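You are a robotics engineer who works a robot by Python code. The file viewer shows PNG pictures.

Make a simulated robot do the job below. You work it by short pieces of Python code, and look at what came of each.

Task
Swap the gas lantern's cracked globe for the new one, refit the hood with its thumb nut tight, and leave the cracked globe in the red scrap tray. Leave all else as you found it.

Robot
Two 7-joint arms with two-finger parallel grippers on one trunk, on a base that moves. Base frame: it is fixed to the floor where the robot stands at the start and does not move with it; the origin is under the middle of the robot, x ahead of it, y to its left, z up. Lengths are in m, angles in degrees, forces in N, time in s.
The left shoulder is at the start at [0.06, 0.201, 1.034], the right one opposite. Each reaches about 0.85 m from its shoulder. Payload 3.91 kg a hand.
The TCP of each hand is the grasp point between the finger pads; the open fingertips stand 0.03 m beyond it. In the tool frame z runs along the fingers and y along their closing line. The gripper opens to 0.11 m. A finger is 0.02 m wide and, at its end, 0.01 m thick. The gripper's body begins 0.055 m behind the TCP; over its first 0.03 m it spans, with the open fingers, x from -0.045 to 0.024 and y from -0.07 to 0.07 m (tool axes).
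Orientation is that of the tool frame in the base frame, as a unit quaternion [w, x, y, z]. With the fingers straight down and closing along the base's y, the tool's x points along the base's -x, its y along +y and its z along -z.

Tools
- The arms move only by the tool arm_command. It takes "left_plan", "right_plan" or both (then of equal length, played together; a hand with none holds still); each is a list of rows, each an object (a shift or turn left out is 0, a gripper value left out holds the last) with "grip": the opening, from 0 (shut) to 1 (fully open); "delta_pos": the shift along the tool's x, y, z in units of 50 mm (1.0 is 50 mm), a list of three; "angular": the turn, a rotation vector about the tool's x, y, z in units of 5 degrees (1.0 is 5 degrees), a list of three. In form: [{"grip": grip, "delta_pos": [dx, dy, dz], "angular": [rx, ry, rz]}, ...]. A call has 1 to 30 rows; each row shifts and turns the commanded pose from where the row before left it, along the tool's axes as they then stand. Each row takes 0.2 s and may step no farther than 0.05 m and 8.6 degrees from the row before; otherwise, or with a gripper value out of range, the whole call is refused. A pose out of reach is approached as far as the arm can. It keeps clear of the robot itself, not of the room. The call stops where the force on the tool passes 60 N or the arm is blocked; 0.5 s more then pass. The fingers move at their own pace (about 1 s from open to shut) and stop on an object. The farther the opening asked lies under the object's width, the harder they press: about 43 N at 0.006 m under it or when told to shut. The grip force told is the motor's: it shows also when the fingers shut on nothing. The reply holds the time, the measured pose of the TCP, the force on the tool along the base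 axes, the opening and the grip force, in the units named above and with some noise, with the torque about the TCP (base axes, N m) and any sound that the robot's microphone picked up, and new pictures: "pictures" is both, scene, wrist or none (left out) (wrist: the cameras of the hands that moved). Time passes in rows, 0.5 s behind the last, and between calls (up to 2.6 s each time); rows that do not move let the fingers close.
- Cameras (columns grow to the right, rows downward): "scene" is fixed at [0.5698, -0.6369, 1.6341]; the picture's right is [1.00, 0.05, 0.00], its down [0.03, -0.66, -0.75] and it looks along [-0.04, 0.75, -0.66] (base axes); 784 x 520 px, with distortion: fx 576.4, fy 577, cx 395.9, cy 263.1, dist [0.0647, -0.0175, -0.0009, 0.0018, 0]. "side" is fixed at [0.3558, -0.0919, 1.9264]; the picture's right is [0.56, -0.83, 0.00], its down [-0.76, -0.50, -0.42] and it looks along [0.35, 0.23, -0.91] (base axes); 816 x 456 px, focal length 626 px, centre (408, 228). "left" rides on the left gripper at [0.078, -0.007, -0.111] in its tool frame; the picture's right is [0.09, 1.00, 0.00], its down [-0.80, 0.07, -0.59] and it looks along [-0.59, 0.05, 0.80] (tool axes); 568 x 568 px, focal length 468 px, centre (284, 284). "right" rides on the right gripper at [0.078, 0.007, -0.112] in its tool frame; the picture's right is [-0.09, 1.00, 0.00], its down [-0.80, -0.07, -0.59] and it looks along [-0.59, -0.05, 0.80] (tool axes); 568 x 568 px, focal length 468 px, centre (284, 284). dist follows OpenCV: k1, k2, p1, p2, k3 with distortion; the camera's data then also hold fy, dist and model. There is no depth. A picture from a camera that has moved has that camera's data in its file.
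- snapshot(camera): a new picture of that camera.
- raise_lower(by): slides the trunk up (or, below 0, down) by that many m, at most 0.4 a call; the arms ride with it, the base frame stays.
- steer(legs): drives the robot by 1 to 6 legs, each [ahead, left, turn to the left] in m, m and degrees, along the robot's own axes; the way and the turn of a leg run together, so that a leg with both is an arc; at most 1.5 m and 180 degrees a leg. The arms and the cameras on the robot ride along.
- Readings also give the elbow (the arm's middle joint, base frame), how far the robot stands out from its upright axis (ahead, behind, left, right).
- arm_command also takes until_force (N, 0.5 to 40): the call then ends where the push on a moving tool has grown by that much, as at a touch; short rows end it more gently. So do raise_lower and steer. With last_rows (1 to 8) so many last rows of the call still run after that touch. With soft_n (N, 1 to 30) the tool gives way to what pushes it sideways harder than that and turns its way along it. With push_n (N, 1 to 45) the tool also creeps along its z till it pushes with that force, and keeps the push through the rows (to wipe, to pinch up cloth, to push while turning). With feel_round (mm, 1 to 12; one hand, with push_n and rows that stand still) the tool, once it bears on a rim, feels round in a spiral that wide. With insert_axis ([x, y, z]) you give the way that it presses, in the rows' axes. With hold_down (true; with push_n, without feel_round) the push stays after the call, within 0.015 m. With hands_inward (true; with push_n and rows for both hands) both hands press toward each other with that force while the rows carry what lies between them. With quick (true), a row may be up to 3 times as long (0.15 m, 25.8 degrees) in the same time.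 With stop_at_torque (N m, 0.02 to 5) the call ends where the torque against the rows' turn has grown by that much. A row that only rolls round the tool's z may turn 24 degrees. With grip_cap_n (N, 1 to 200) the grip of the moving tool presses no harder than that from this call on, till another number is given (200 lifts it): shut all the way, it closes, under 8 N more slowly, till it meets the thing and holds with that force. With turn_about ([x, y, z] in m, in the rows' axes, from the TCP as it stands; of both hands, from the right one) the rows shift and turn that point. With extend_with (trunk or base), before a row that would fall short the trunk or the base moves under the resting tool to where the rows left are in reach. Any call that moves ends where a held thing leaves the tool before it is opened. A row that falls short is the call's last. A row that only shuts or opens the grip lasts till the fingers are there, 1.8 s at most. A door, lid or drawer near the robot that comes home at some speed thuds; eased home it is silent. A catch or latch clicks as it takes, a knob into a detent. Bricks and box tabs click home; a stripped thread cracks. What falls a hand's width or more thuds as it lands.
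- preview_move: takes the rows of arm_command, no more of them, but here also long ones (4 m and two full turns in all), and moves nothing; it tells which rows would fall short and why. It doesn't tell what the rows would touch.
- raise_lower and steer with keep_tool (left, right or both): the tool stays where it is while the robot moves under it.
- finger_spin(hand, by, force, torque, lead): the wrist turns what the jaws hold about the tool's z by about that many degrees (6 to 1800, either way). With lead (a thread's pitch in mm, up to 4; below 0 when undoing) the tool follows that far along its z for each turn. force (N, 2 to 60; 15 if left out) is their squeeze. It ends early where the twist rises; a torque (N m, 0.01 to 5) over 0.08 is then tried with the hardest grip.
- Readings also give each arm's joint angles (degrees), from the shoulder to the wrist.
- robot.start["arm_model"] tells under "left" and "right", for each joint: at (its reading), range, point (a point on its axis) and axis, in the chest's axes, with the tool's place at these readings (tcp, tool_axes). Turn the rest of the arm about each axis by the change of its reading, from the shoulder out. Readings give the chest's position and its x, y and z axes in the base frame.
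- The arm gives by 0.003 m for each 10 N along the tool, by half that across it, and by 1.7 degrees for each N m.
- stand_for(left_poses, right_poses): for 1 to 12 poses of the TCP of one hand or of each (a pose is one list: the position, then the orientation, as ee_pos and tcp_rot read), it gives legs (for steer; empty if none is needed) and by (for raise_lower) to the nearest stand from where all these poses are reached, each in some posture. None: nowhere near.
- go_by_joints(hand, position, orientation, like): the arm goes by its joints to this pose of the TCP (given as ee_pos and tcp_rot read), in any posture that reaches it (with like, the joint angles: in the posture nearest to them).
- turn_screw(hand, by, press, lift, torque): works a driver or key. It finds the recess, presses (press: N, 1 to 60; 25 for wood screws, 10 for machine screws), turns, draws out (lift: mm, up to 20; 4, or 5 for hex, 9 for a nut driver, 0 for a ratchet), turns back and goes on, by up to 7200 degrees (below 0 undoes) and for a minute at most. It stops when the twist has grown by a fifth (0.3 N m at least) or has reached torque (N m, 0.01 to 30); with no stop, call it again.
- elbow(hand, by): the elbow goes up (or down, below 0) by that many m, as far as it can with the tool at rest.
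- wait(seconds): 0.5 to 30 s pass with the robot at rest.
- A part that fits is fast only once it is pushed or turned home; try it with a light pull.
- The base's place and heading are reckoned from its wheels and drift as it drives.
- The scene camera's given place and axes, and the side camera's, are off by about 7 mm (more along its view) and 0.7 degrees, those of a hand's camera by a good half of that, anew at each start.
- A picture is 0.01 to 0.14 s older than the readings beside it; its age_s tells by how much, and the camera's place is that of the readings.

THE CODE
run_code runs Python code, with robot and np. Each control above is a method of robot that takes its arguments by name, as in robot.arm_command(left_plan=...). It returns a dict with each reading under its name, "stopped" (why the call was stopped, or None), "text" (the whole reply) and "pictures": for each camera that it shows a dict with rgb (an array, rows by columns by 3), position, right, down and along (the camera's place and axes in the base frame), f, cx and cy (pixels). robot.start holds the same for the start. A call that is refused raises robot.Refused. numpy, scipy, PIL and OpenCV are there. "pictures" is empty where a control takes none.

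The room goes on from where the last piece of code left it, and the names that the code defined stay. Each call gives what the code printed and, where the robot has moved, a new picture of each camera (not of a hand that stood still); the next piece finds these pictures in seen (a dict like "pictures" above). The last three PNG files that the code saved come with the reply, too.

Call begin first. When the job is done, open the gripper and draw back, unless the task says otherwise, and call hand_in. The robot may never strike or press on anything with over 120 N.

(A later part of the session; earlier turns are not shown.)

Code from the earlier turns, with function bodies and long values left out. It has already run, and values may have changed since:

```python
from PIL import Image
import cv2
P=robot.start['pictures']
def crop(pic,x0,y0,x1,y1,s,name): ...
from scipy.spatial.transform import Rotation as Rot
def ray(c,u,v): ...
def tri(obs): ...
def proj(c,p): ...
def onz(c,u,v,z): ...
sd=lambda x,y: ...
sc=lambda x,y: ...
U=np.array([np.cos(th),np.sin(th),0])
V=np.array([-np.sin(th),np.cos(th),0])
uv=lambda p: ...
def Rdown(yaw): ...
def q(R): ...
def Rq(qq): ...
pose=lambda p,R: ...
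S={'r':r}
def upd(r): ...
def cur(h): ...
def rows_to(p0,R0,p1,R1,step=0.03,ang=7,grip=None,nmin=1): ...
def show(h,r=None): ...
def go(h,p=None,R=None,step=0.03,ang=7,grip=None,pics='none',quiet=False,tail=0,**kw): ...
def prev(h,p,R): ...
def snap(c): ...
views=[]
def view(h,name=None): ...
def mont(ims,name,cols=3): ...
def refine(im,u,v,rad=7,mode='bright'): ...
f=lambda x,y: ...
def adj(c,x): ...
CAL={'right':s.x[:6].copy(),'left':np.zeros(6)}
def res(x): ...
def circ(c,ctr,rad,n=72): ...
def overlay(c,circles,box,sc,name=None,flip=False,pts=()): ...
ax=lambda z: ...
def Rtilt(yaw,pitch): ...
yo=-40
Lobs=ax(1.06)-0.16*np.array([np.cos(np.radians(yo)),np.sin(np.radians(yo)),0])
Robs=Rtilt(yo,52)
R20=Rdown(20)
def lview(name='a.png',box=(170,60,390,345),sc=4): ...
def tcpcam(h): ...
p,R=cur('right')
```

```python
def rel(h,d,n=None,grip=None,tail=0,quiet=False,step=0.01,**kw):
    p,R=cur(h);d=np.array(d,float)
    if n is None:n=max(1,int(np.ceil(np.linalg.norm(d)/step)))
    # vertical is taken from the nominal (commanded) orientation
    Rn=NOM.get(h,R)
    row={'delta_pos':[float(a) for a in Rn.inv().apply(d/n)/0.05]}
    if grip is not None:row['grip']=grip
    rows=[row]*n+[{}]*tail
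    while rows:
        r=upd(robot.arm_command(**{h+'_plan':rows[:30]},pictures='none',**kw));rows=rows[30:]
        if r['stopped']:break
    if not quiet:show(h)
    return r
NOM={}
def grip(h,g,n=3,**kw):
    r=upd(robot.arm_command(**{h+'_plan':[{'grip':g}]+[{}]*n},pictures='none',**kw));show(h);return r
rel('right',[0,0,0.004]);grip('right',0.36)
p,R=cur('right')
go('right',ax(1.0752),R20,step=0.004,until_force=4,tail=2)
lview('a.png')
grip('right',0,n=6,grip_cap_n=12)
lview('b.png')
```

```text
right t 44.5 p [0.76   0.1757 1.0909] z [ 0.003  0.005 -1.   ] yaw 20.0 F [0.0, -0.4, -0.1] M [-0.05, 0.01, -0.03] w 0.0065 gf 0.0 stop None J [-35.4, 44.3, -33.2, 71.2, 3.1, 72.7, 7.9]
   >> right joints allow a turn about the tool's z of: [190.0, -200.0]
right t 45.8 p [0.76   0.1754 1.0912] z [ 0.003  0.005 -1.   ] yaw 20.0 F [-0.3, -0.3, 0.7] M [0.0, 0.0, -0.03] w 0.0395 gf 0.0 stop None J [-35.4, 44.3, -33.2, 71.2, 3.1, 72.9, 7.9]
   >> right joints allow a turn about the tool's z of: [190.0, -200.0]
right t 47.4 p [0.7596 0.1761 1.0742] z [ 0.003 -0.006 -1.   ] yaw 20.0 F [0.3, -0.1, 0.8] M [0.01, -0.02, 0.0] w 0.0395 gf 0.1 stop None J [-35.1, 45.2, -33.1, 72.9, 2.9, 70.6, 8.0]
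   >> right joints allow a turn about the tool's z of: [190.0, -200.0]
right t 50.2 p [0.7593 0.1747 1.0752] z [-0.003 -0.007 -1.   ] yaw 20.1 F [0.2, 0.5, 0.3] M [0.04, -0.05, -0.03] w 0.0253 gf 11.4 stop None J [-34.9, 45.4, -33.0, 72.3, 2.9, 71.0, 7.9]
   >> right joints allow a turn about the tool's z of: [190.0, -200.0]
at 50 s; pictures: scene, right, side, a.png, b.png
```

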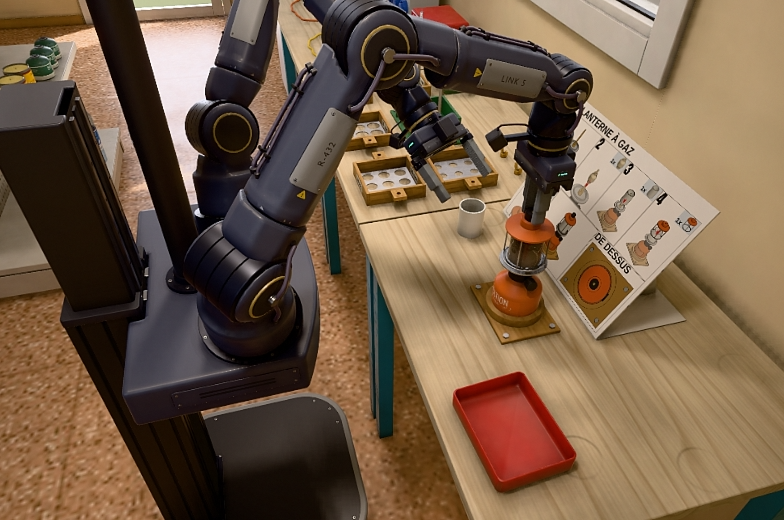

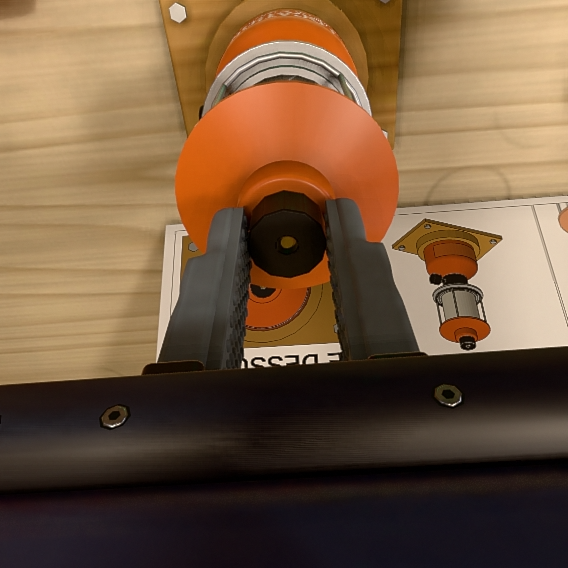

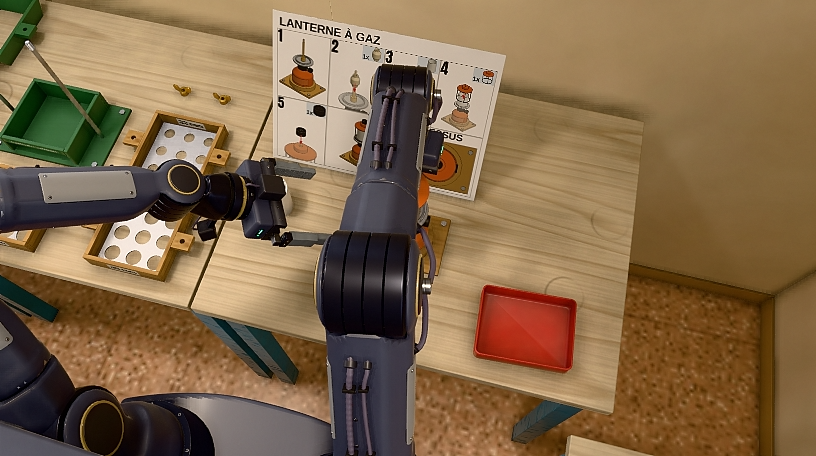

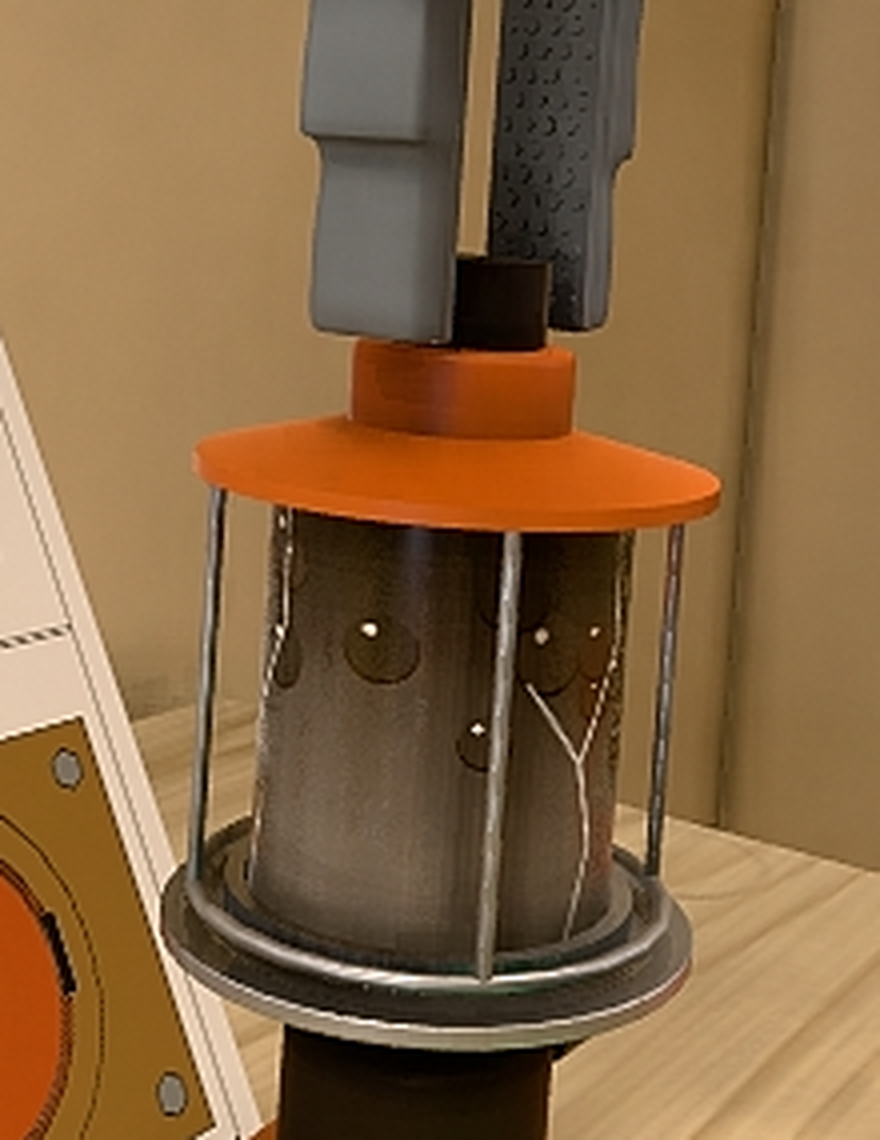

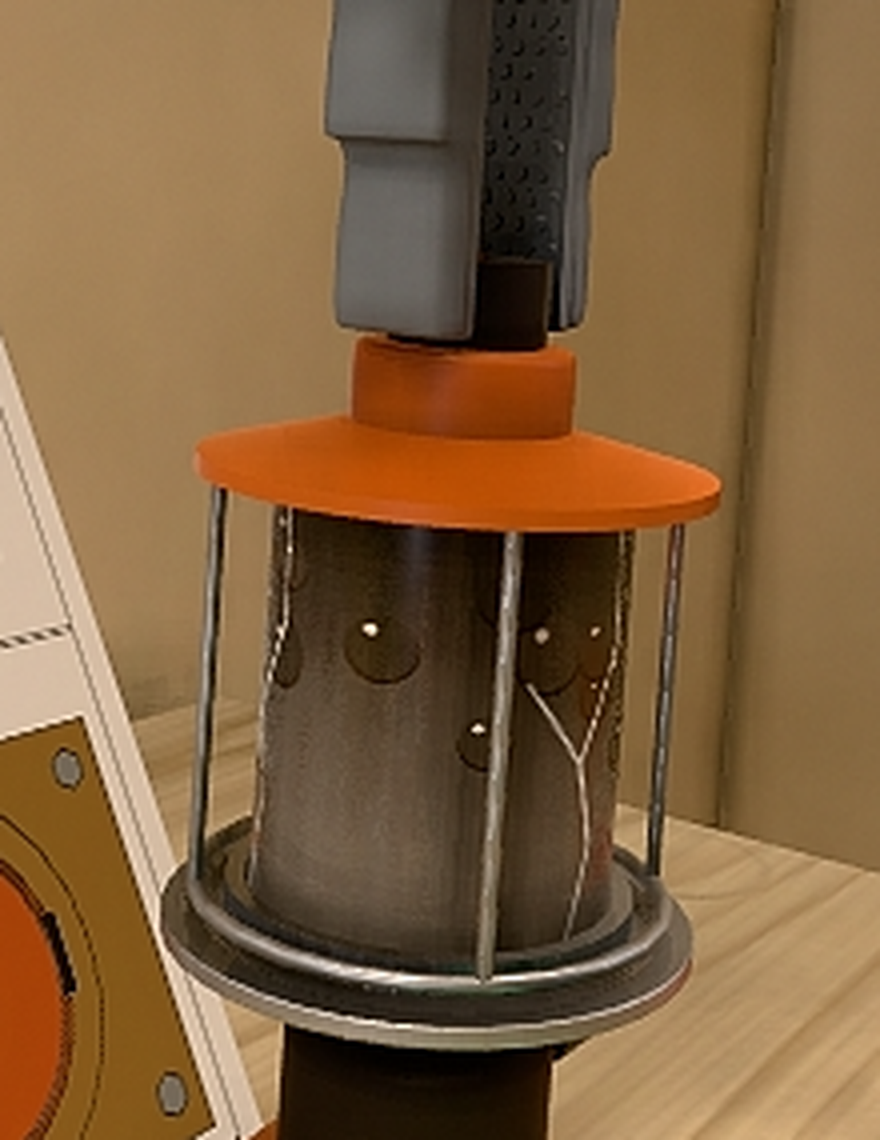

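```python
nut_ref_left=views[-1];nut_ref_right=view('right')
grip('right',0,n=3,grip_cap_n=40)
for i in range(8):
    r=upd(robot.arm_command(right_plan=[{'angular':[0,0,-0.4 if i<5 else -1.2]},{},{}],pictures='none'))
    M=cur('right')[1].as_matrix()
    print(round(np.degrees(np.arctan2(-M[0,1],M[1,1])),1),r['right_wrist_force'],r['right_moment'],r['right_grip_width'],r['stopped'],[l for l in r['text'].split('\n') if 'sound' in l or 'mean' in l])
lview('a.png');
```

```text
right t 51.1 p [0.7593 0.1746 1.0752] z [-0.002 -0.002 -1.   ] yaw 20.1 F [0.3, 0.7, -0.4] M [0.11, -0.02, -0.02] w 0.0249 gf 40.9 stop None J [-34.8, 45.3, -32.9, 72.5, 3.1, 70.9, 7.8]
   >> right joints allow a turn about the tool's z of: [190.0, -200.0]
21.6 [-1.2, 1.0, 1.2] [0.03, -0.02, -0.39] 0.0249 None ['left_mean force: [-0.14, -0.11, -0.08]', 'right_mean force: [0.01, 0.79, 0.28]']
23.3 [-0.7, 1.6, 0.0] [0.07, 0.01, -0.29] 0.0249 None ['left_mean force: [-0.24, 0.34, -0.19]', 'right_mean force: [0.11, 1.49, -0.08]']
25.5 [1.2, 1.3, -0.4] [-0.07, -0.01, -0.27] 0.0248 None ['left_mean force: [-0.26, -0.23, 0.0]', 'right_mean force: [0.17, 1.3, 0.23]']
27.5 [-0.5, 1.1, -0.3] [0.01, 0.0, -0.26] 0.0244 None ['left_mean force: [0.04, -0.01, 0.21]', 'right_mean force: [-0.13, 0.96, -0.3]']
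29.7 [0.3, 0.7, 0.7] [0.06, -0.05, -0.12] 0.0246 None ['left_mean force: [-0.14, -0.41, -0.03]', 'right_mean force: [-0.11, 0.38, 0.3]']
36.0 [0.5, -1.5, 0.2] [-0.01, -0.02, -0.06] 0.0236 None ['left_mean force: [0.04, 0.09, -0.12]', 'right_mean force: [0.06, -1.38, 0.38]']
41.3 [0.2, 0.7, 0.8] [0.02, -0.03, -0.23] 0.0232 None ['left_mean force: [0.22, -0.3, 0.19]', 'right_mean force: [0.0, 0.62, -0.04]']
46.9 [0.0, 1.1, -0.7] [0.02, 0.0, -0.55] 0.0232 None ['left_mean force: [0.34, 0.05, 0.13]', 'right_mean force: [-0.26, 1.07, 0.39]']
at 57 s; pictures: scene, right, side, a.png
```

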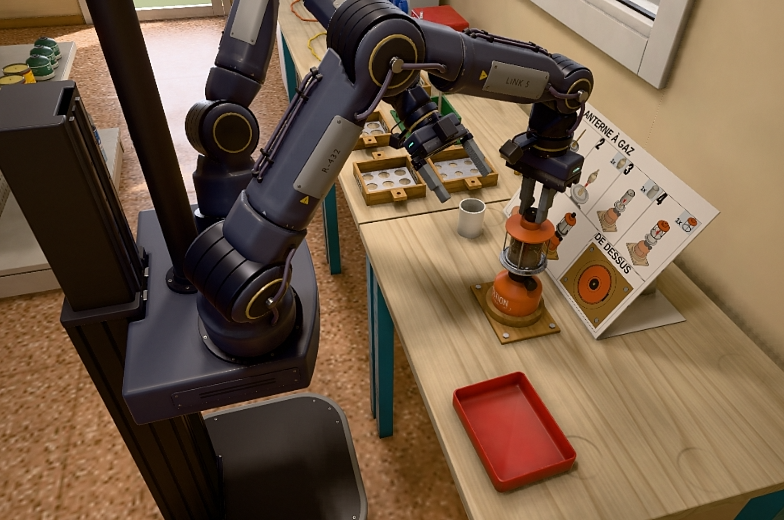

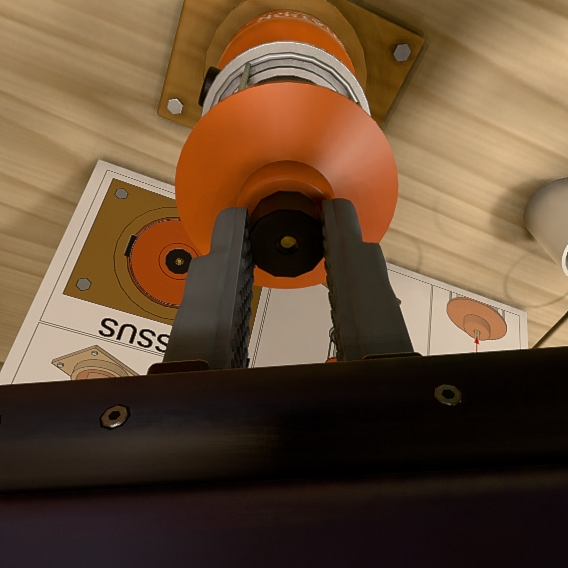

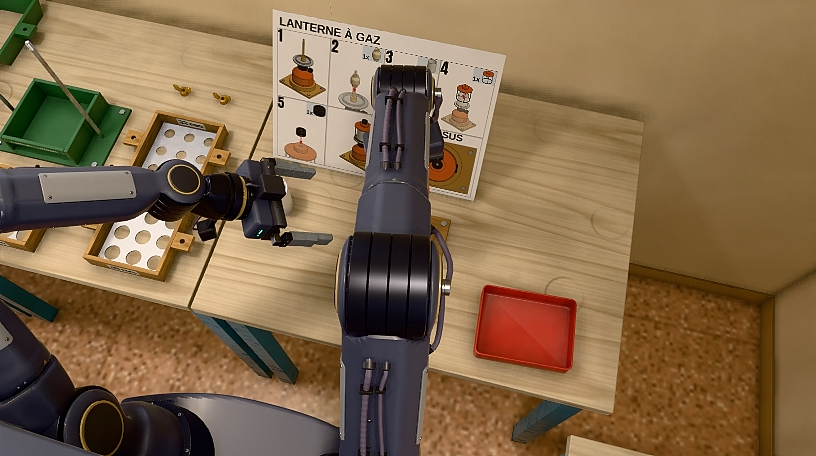

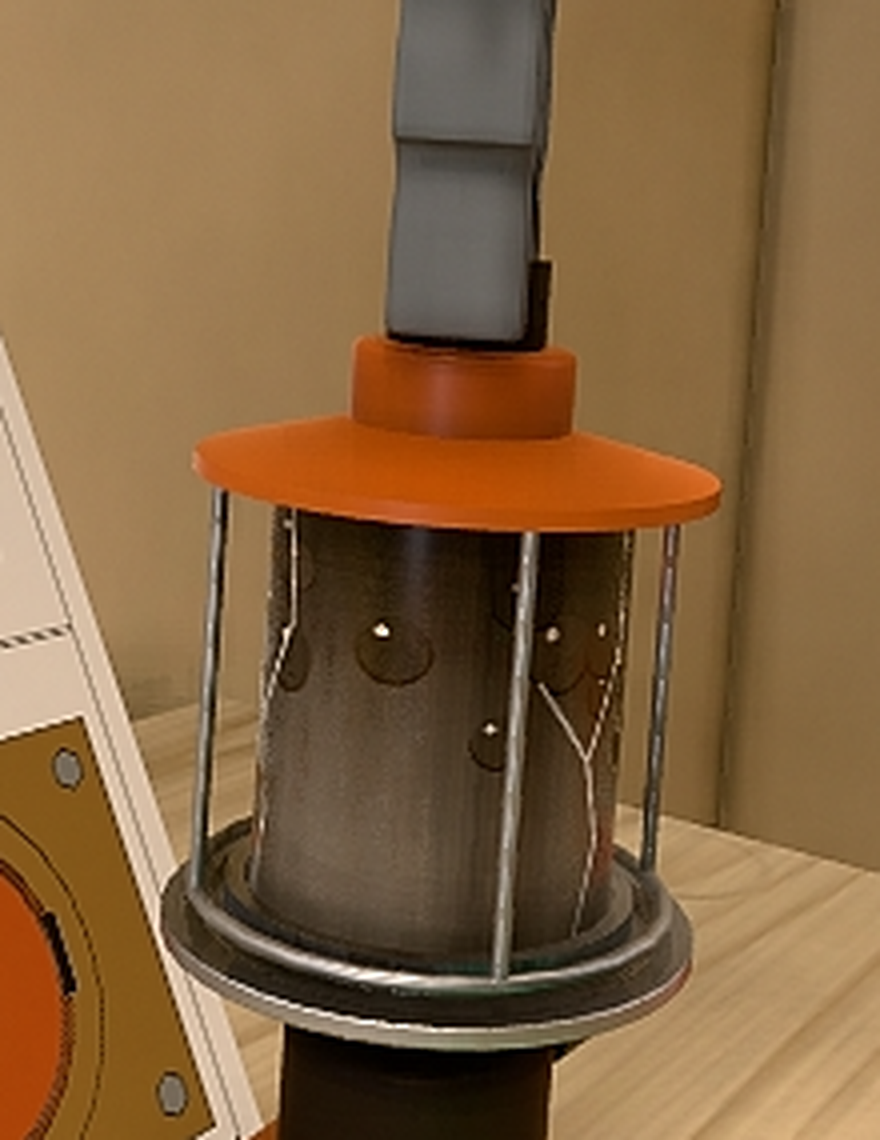

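```python
a=Image.fromarray(P['scene']['rgb']).crop((465,240,570,350)).resize((735,770),Image.LANCZOS)
b=Image.fromarray(seen['scene']['rgb']).crop((465,240,570,350)).resize((735,770),Image.LANCZOS)
mont([np.array(a),np.array(b)],'a.png',2)
upd(robot.wait(seconds=1));show('right')
c=view('right')
def topdown(c,z,half=0.08,n=800,ctr=None):
    ctr=ax(z) if ctr is None else np.array([ctr[0],ctr[1],z])
    g=np.linspace(-half,half,n);A,B=np.meshgrid(g,g)
    pts=ctr+(-B.ravel())[:,None]*U+(-A.ravel())[:,None]*V
    uv_=proj(adj(c,CAL[c['h']]),pts).astype(np.float32).reshape(n,n,2)
    return cv2.remap(c['rgb'],uv_[...,0],uv_[...,1],cv2.INTER_CUBIC)
mont([topdown(nut_ref_right,1.0565,0.025,700),topdown(c,1.0565,0.025,700)],'b.png',2)
```

```text
right t 58.2 p [0.7592 0.1749 1.0753] z [-0.003 -0.008 -1.   ] yaw 47.4 F [-0.2, 1.6, -0.2] M [0.02, -0.03, -0.39] w 0.0232 gf 42.0 stop None J [-31.2, 43.9, -26.1, 72.3, -2.2, 71.1, -16.1]
at 58 s; pictures: scene, side, a.png, b.png
```

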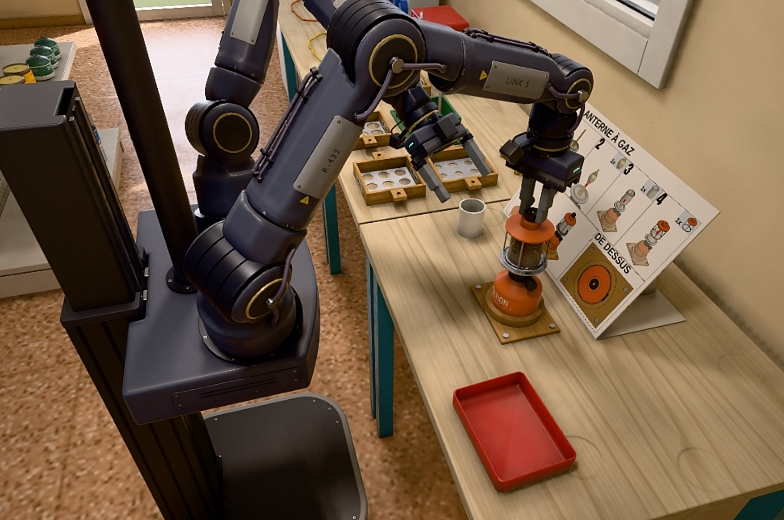

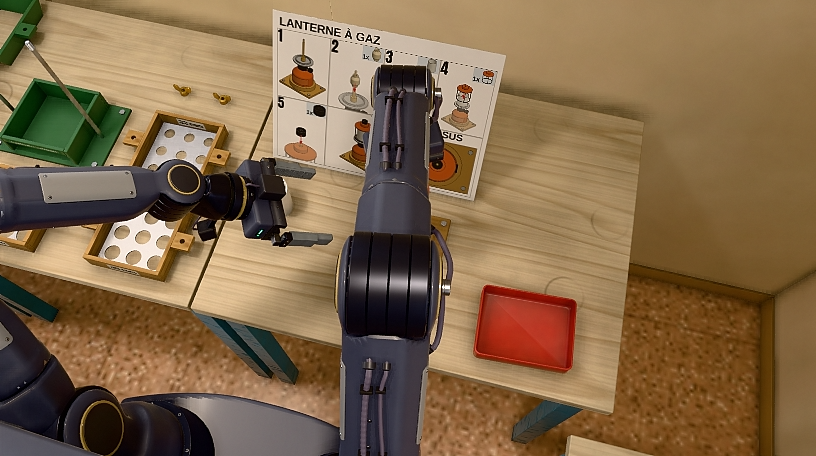

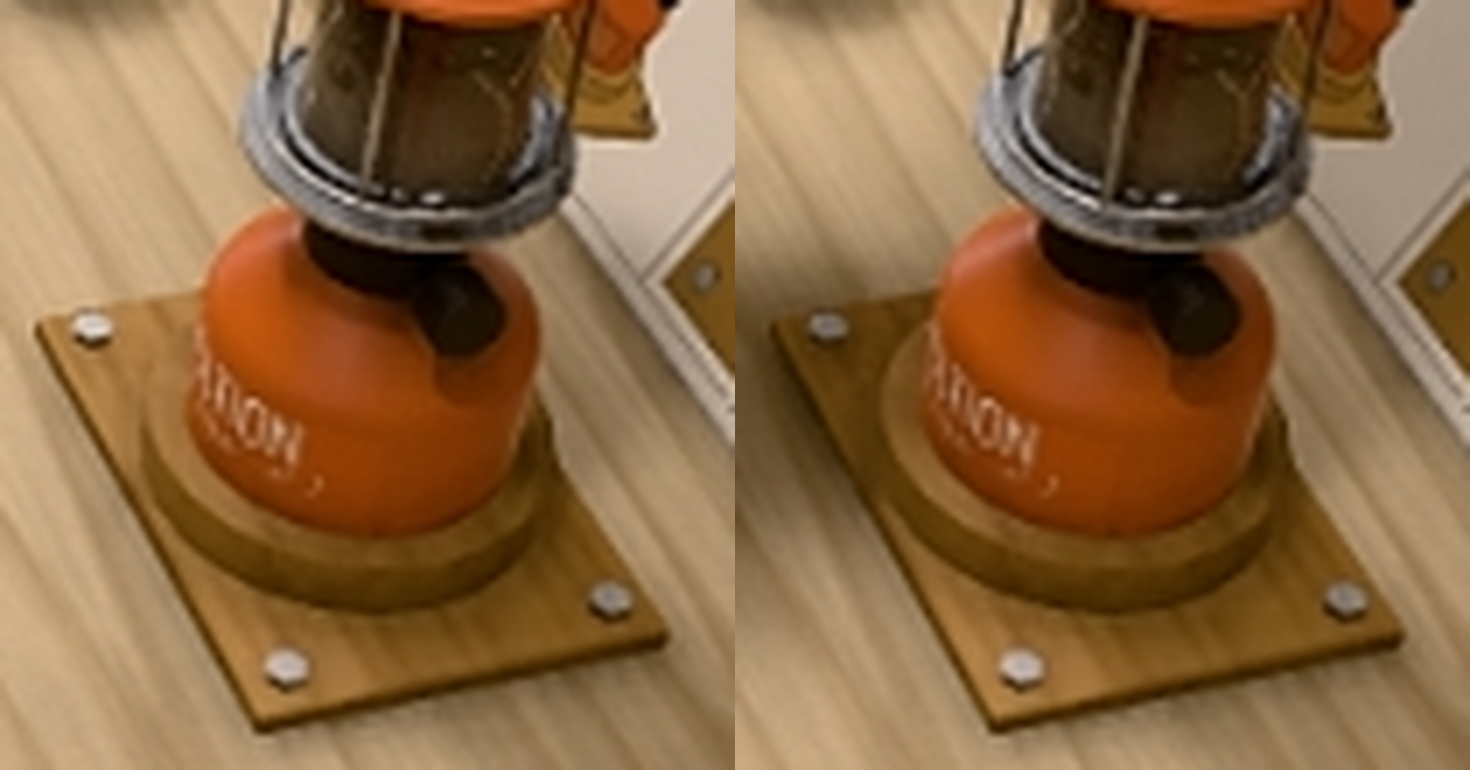

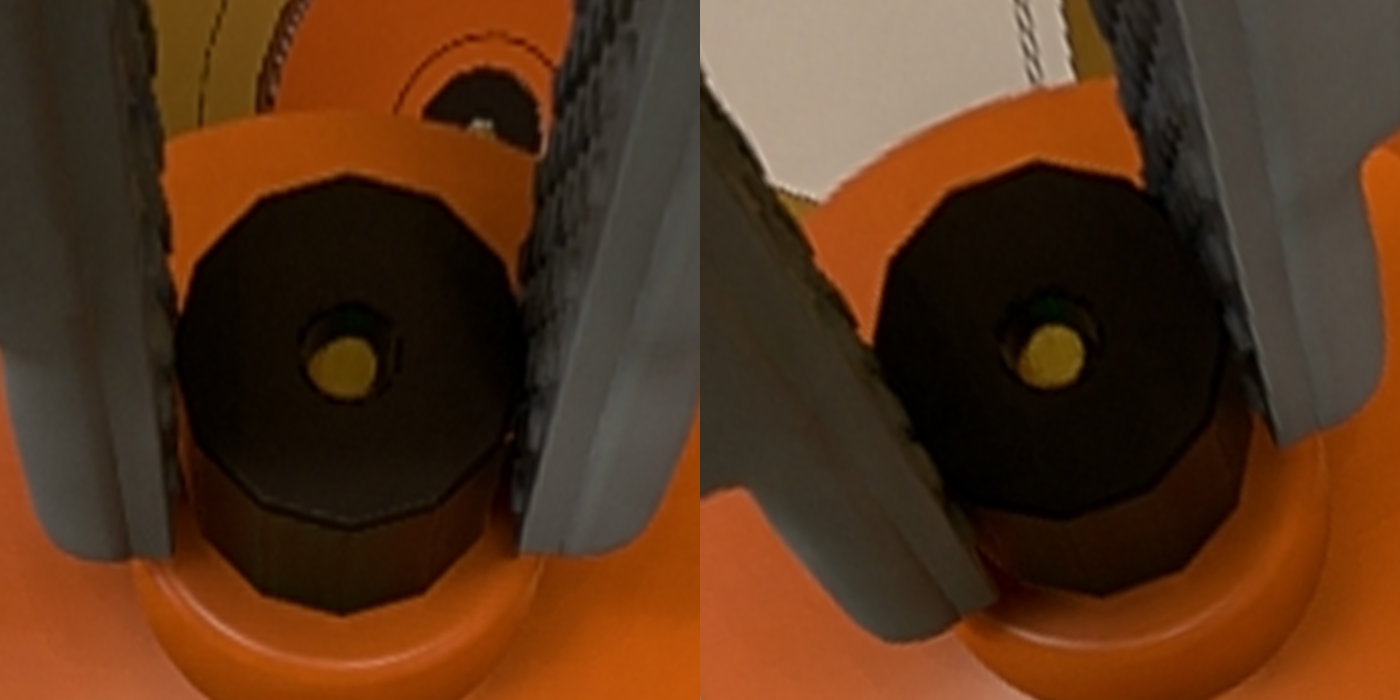

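```python
def yawof(h):
    M=cur(h)[1].as_matrix();return round(float(np.degrees(np.arctan2(-M[0,1],M[1,1]))),1)
def extra(r): return [l for l in r['text'].split('\n') if not any(l.startswith(k) for k in ('time_s','left_','right_','trunk travel','robot x','stands out','chest','right joints','left joints'))]
grip('right',0,n=2,grip_cap_n=200)
for i in range(10):
    r=upd(robot.arm_command(right_plan=[{'angular':[0,0,-0.6]},{},{}],pictures='none'))
    print(yawof('right'),r['right_wrist_force'],r['right_moment'],r['right_grip_width'],r['right_gripper_force'],extra(r))
lview('a.png');c=view('right');Image.fromarray(topdown(c,1.0565,0.025,700)).save('b.png')
```

```text
right t 58.9 p [0.7592 0.1749 1.0753] z [-0.003 -0.008 -1.   ] yaw 47.5 F [-0.6, 0.7, -0.5] M [0.05, -0.03, -0.3] w 0.0232 gf 42.7 stop None J [-31.2, 43.9, -26.1, 72.3, -2.2, 71.1, -16.2]
   >> right joints allow a turn about the tool's z of: [220.0, -170.0]
50.2 [-0.1, 1.3, -1.3] [0.0, -0.02, -0.48] 0.0232 41.9 []
52.9 [0.3, 0.1, 0.3] [0.08, -0.07, -0.44] 0.0232 42.2 []
56.2 [-0.9, 1.2, -0.2] [0.01, -0.03, -0.44] 0.0232 42.8 []
59.2 [-0.1, 1.6, 0.1] [0.04, -0.04, -0.33] 0.0232 42.1 []
62.3 [-0.5, 0.2, 0.9] [0.03, -0.03, -0.31] 0.0232 42.5 []
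65.3 [0.0, 1.2, 0.5] [0.02, -0.05, -0.24] 0.0232 42.6 []
68.4 [-0.3, 1.1, 2.3] [0.0, -0.01, -0.25] 0.0232 42.5 []
71.6 [-0.4, 1.0, 0.2] [0.02, -0.04, -0.17] 0.0232 42.5 []
74.7 [0.5, 1.8, 0.8] [0.0, -0.01, -0.13] 0.0232 42.5 []
77.5 [0.1, 1.0, -0.7] [0.01, -0.03, -0.14] 0.0232 42.0 []
at 66 s; pictures: scene, right, side, a.png, b.png
```

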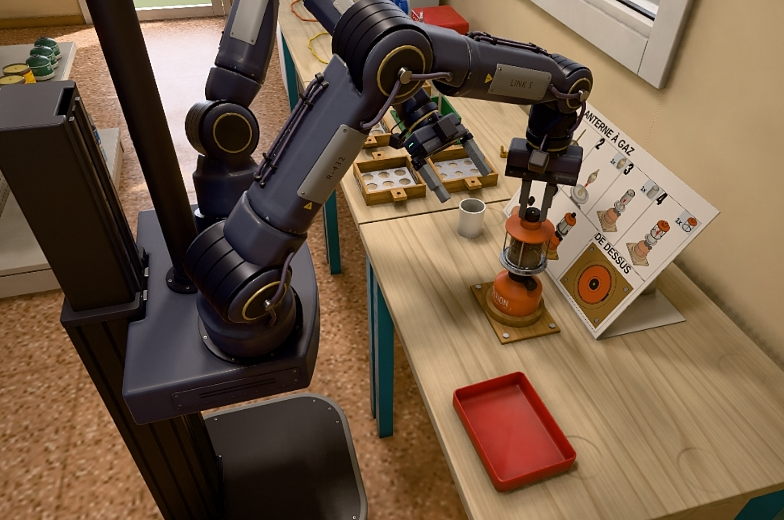

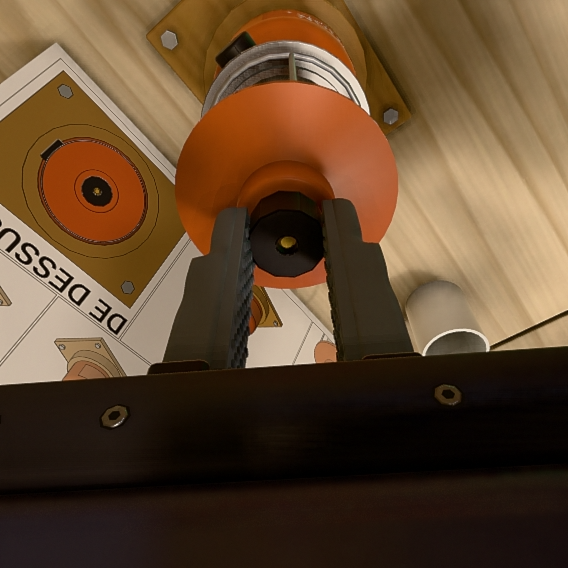

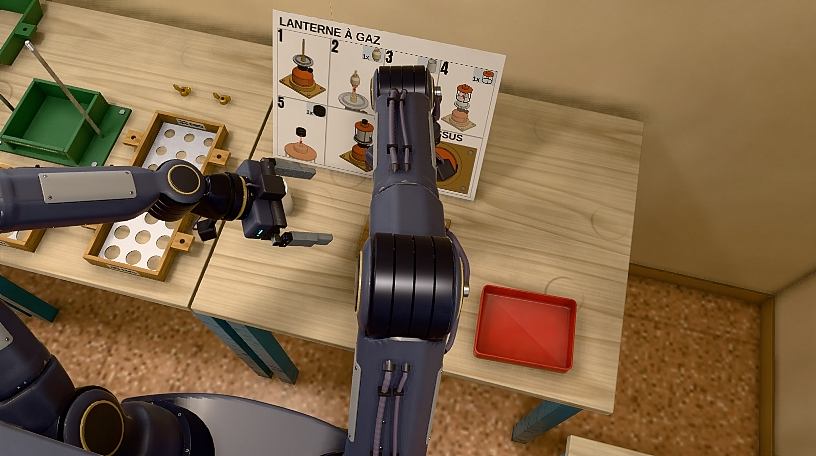

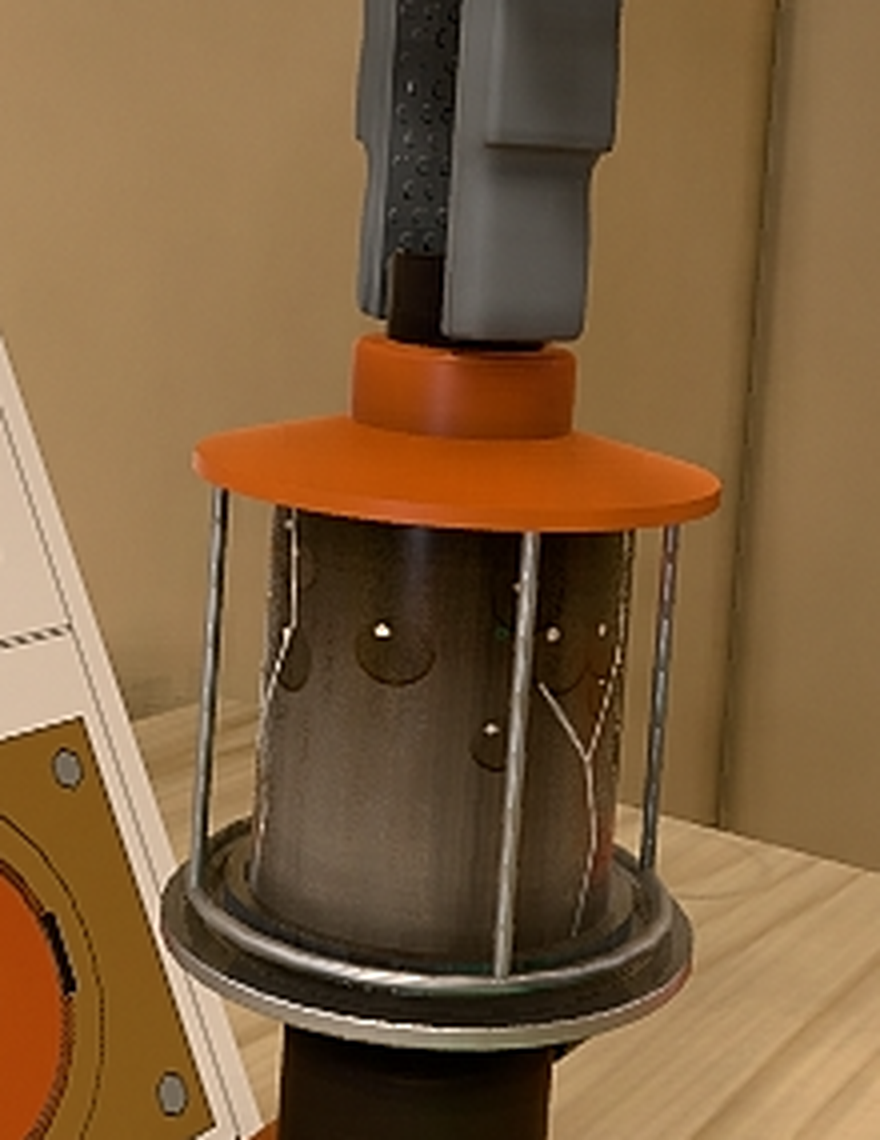

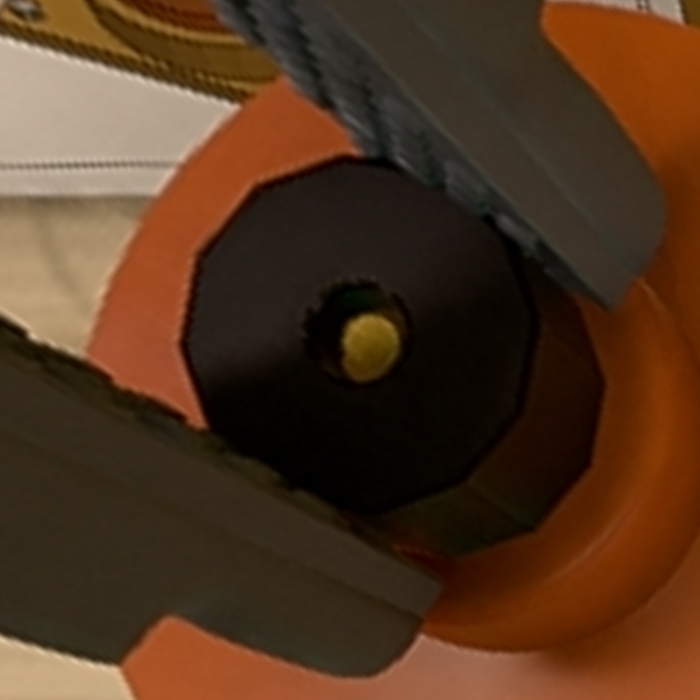

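```python
before=view('left')
r=upd(robot.finger_spin(hand='right',by=-360,force=15,lead=-1.0));show('right')
lview('a.png');c=view('right');Image.fromarray(topdown(c,1.0575,0.025,700)).save('b.png')
```

```text
right t 99.6 p [0.7593 0.1754 1.0761] z [-0.004 -0.014 -1.   ] yaw 78.8 F [0.1, -0.5, -0.3] M [0.0, 0.0, -0.04] w 0.0377 gf 0.1 stop None J [-21.5, 41.8, -8.7, 72.2, -14.8, 72.6, -39.5]
   >> fingers rolled: -360.0
   >> strokes: 4
at 100 s; pictures: scene, right, side, a.png, b.png
```

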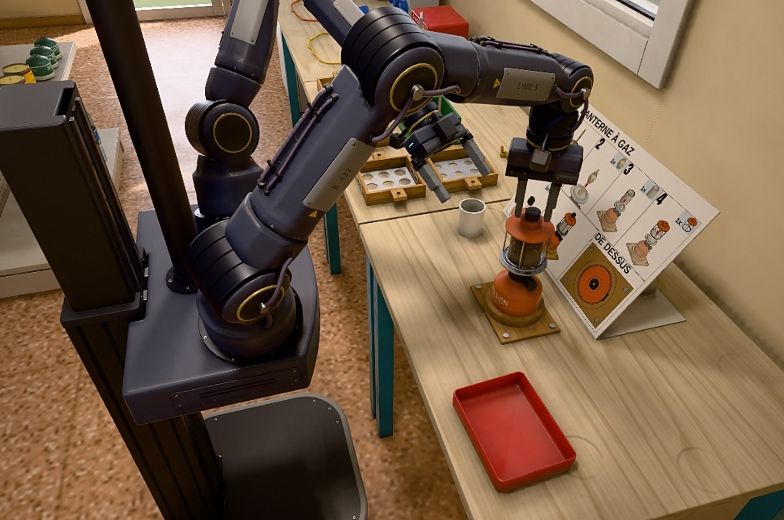

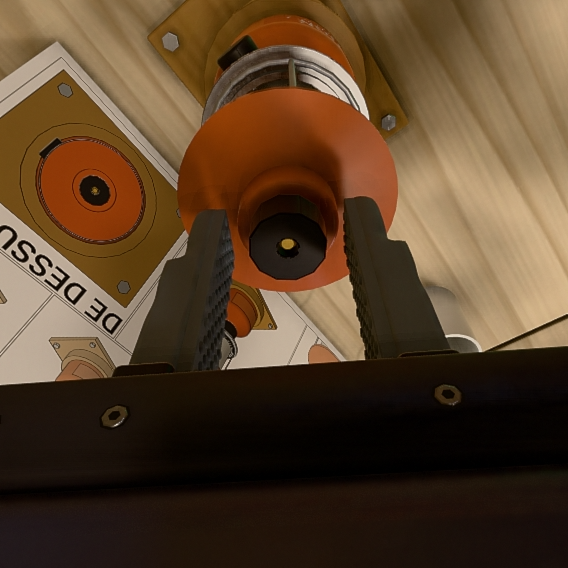

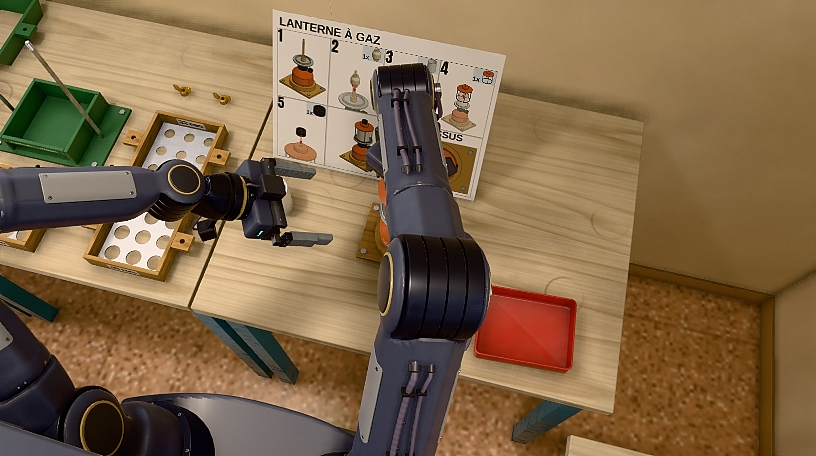

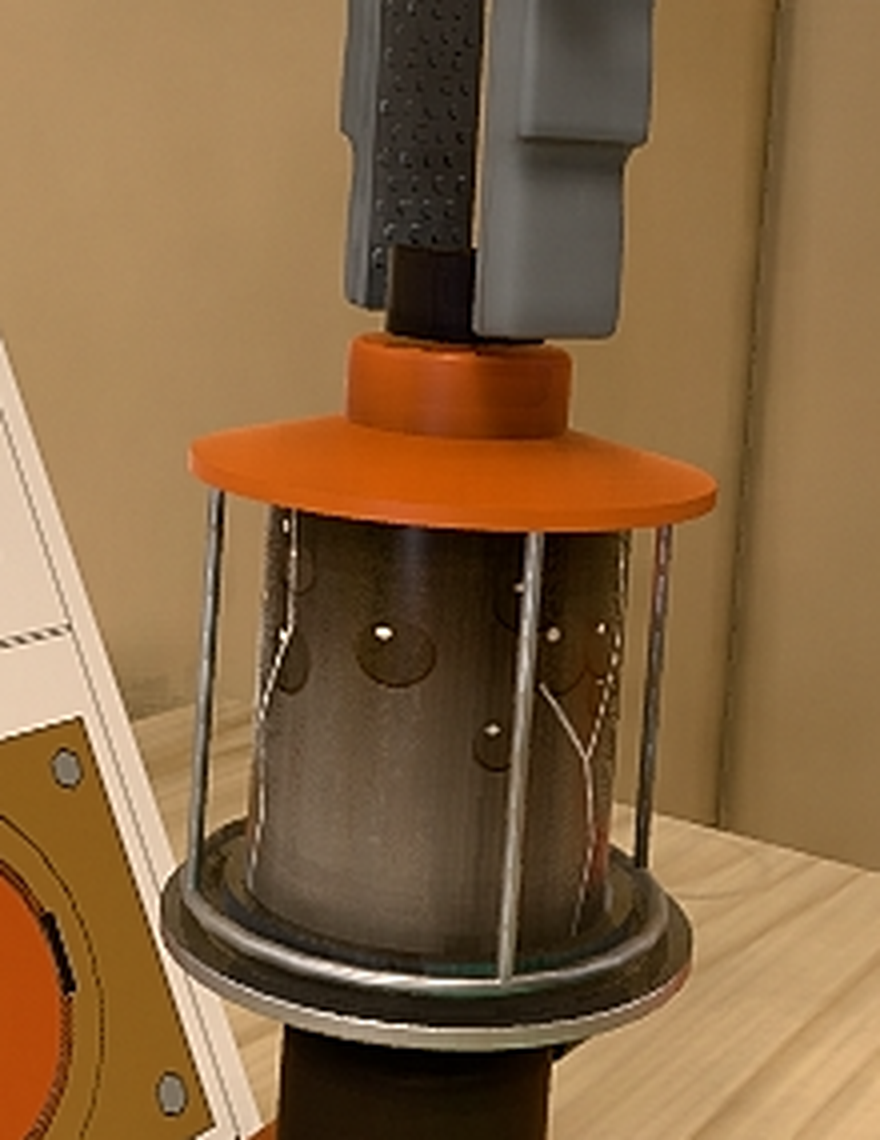

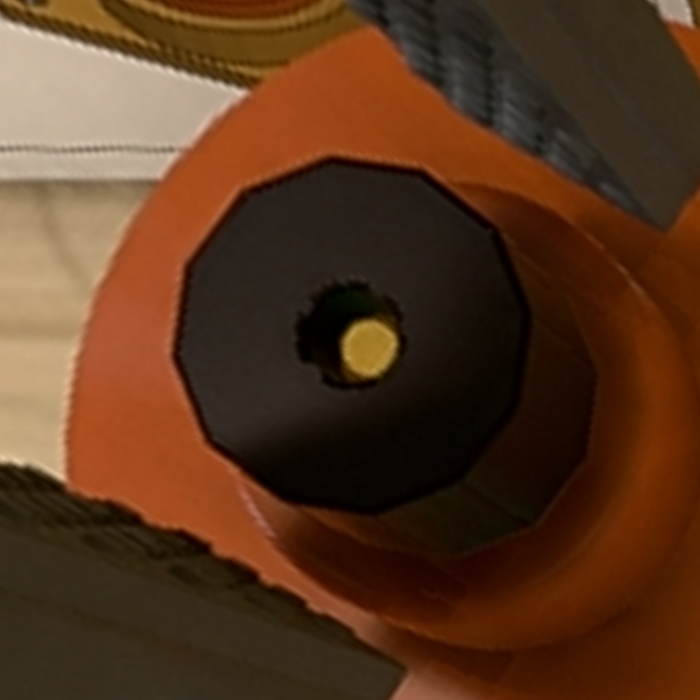

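```python
import time; t0=time.time()
r=upd(robot.finger_spin(hand='right',by=-1080,force=15,lead=-1.0));show('right')
print(time.time()-t0)
lview('a.png');
```

```text
right t 161.7 p [0.7591 0.1738 1.0792] z [ 0.004 -0.015 -1.   ] yaw -150.3 F [0.5, -0.2, 0.9] M [-0.02, -0.04, 0.01] w 0.0377 gf 0.0 stop None J [-2.6, 43.5, 24.9, 72.0, -36.9, 79.1, -156.8]
   >> fingers rolled: -850.0
   >> strokes: 6
71.84136271476746
at 162 s; pictures: scene, right, side, a.png
```

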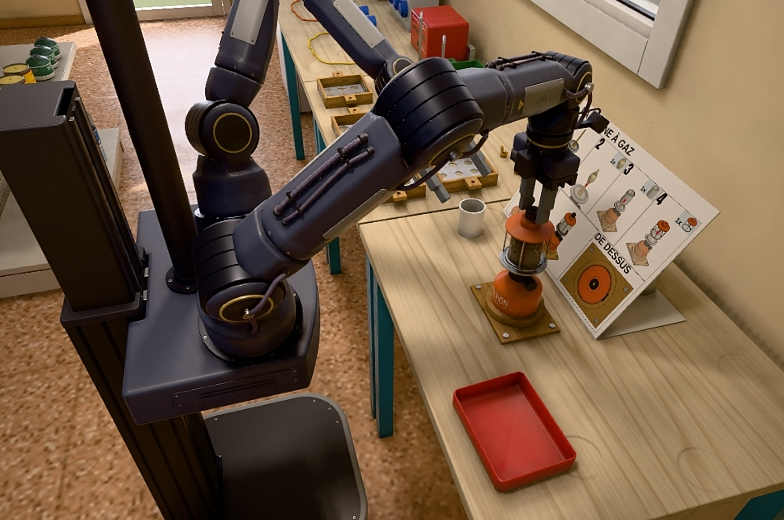

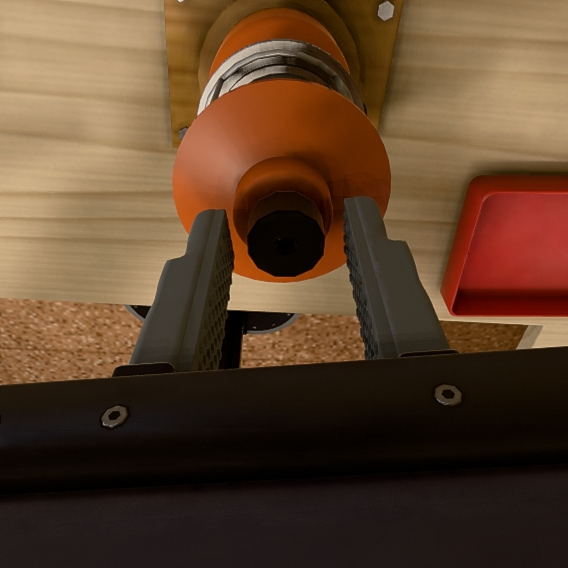

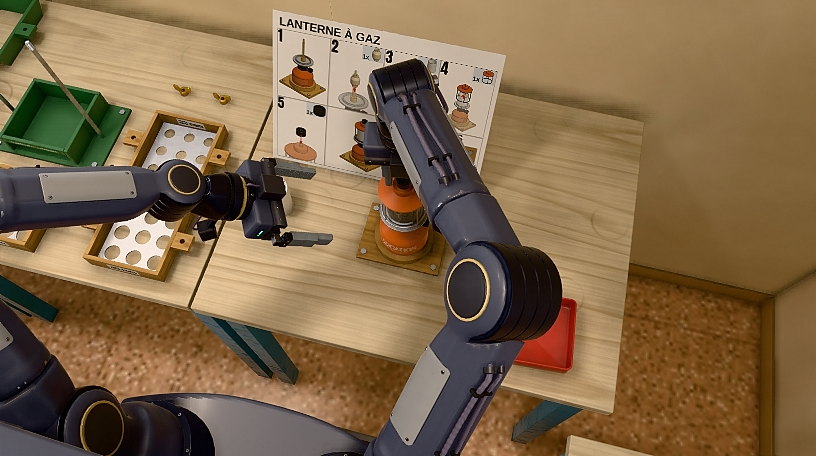

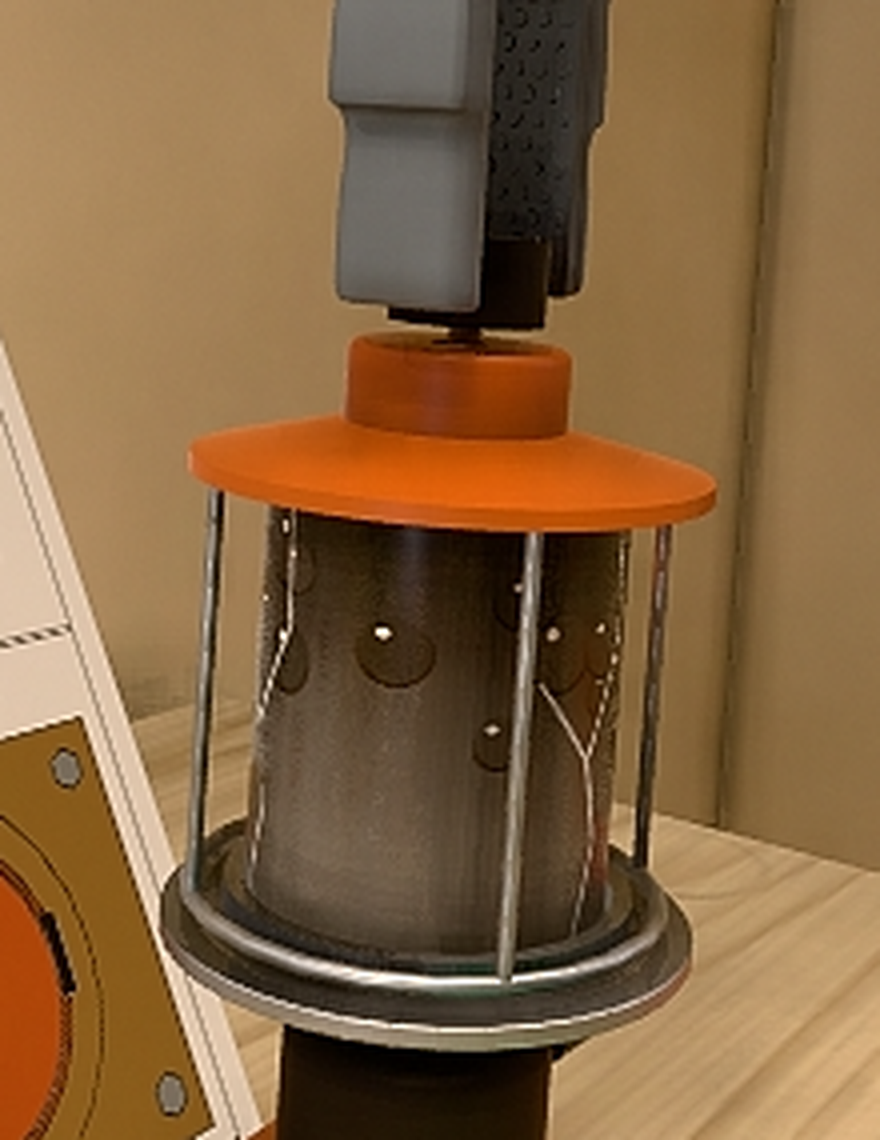

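```python
go('right',ax(1.0785),Rdown(120),quiet=True);go('right',ax(1.0785),Rdown(20),tail=2)
print(S['r']['right_elbow'])
r=upd(robot.finger_spin(hand='right',by=-720,force=15,lead=-1.0));show('right')
lview('a.png');
```

```text
right t 168.3 p [0.7594 0.1756 1.076 ] z [-0.004  0.001 -1.   ] yaw 19.9 F [0.2, -0.8, -0.2] M [0.0, 0.01, 0.0] w 0.0377 gf 0.1 stop None J [-23.9, 41.9, -13.1, 72.4, -11.2, 71.8, 17.1]
   >> right joints allow a turn about the tool's z of: [190.0, -210.0]
[0.5189, -0.0047, 1.3799]
right t 190.2 p [0.7603 0.174  1.0846] z [-0.003  0.003 -1.   ] yaw -149.7 F [0.0, 0.0, 0.4] M [0.0, -0.04, 0.0] w 0.0244 gf 12.7 stop it has come off its thread and is still held J [-1.4, 43.3, 26.7, 71.7, -36.8, 79.5, -157.7]
   >> fingers rolled: -370.0
   >> strokes: 3
   >> stopped: it has come off its thread and is still held
at 190 s; pictures: scene, right, side, a.png
```

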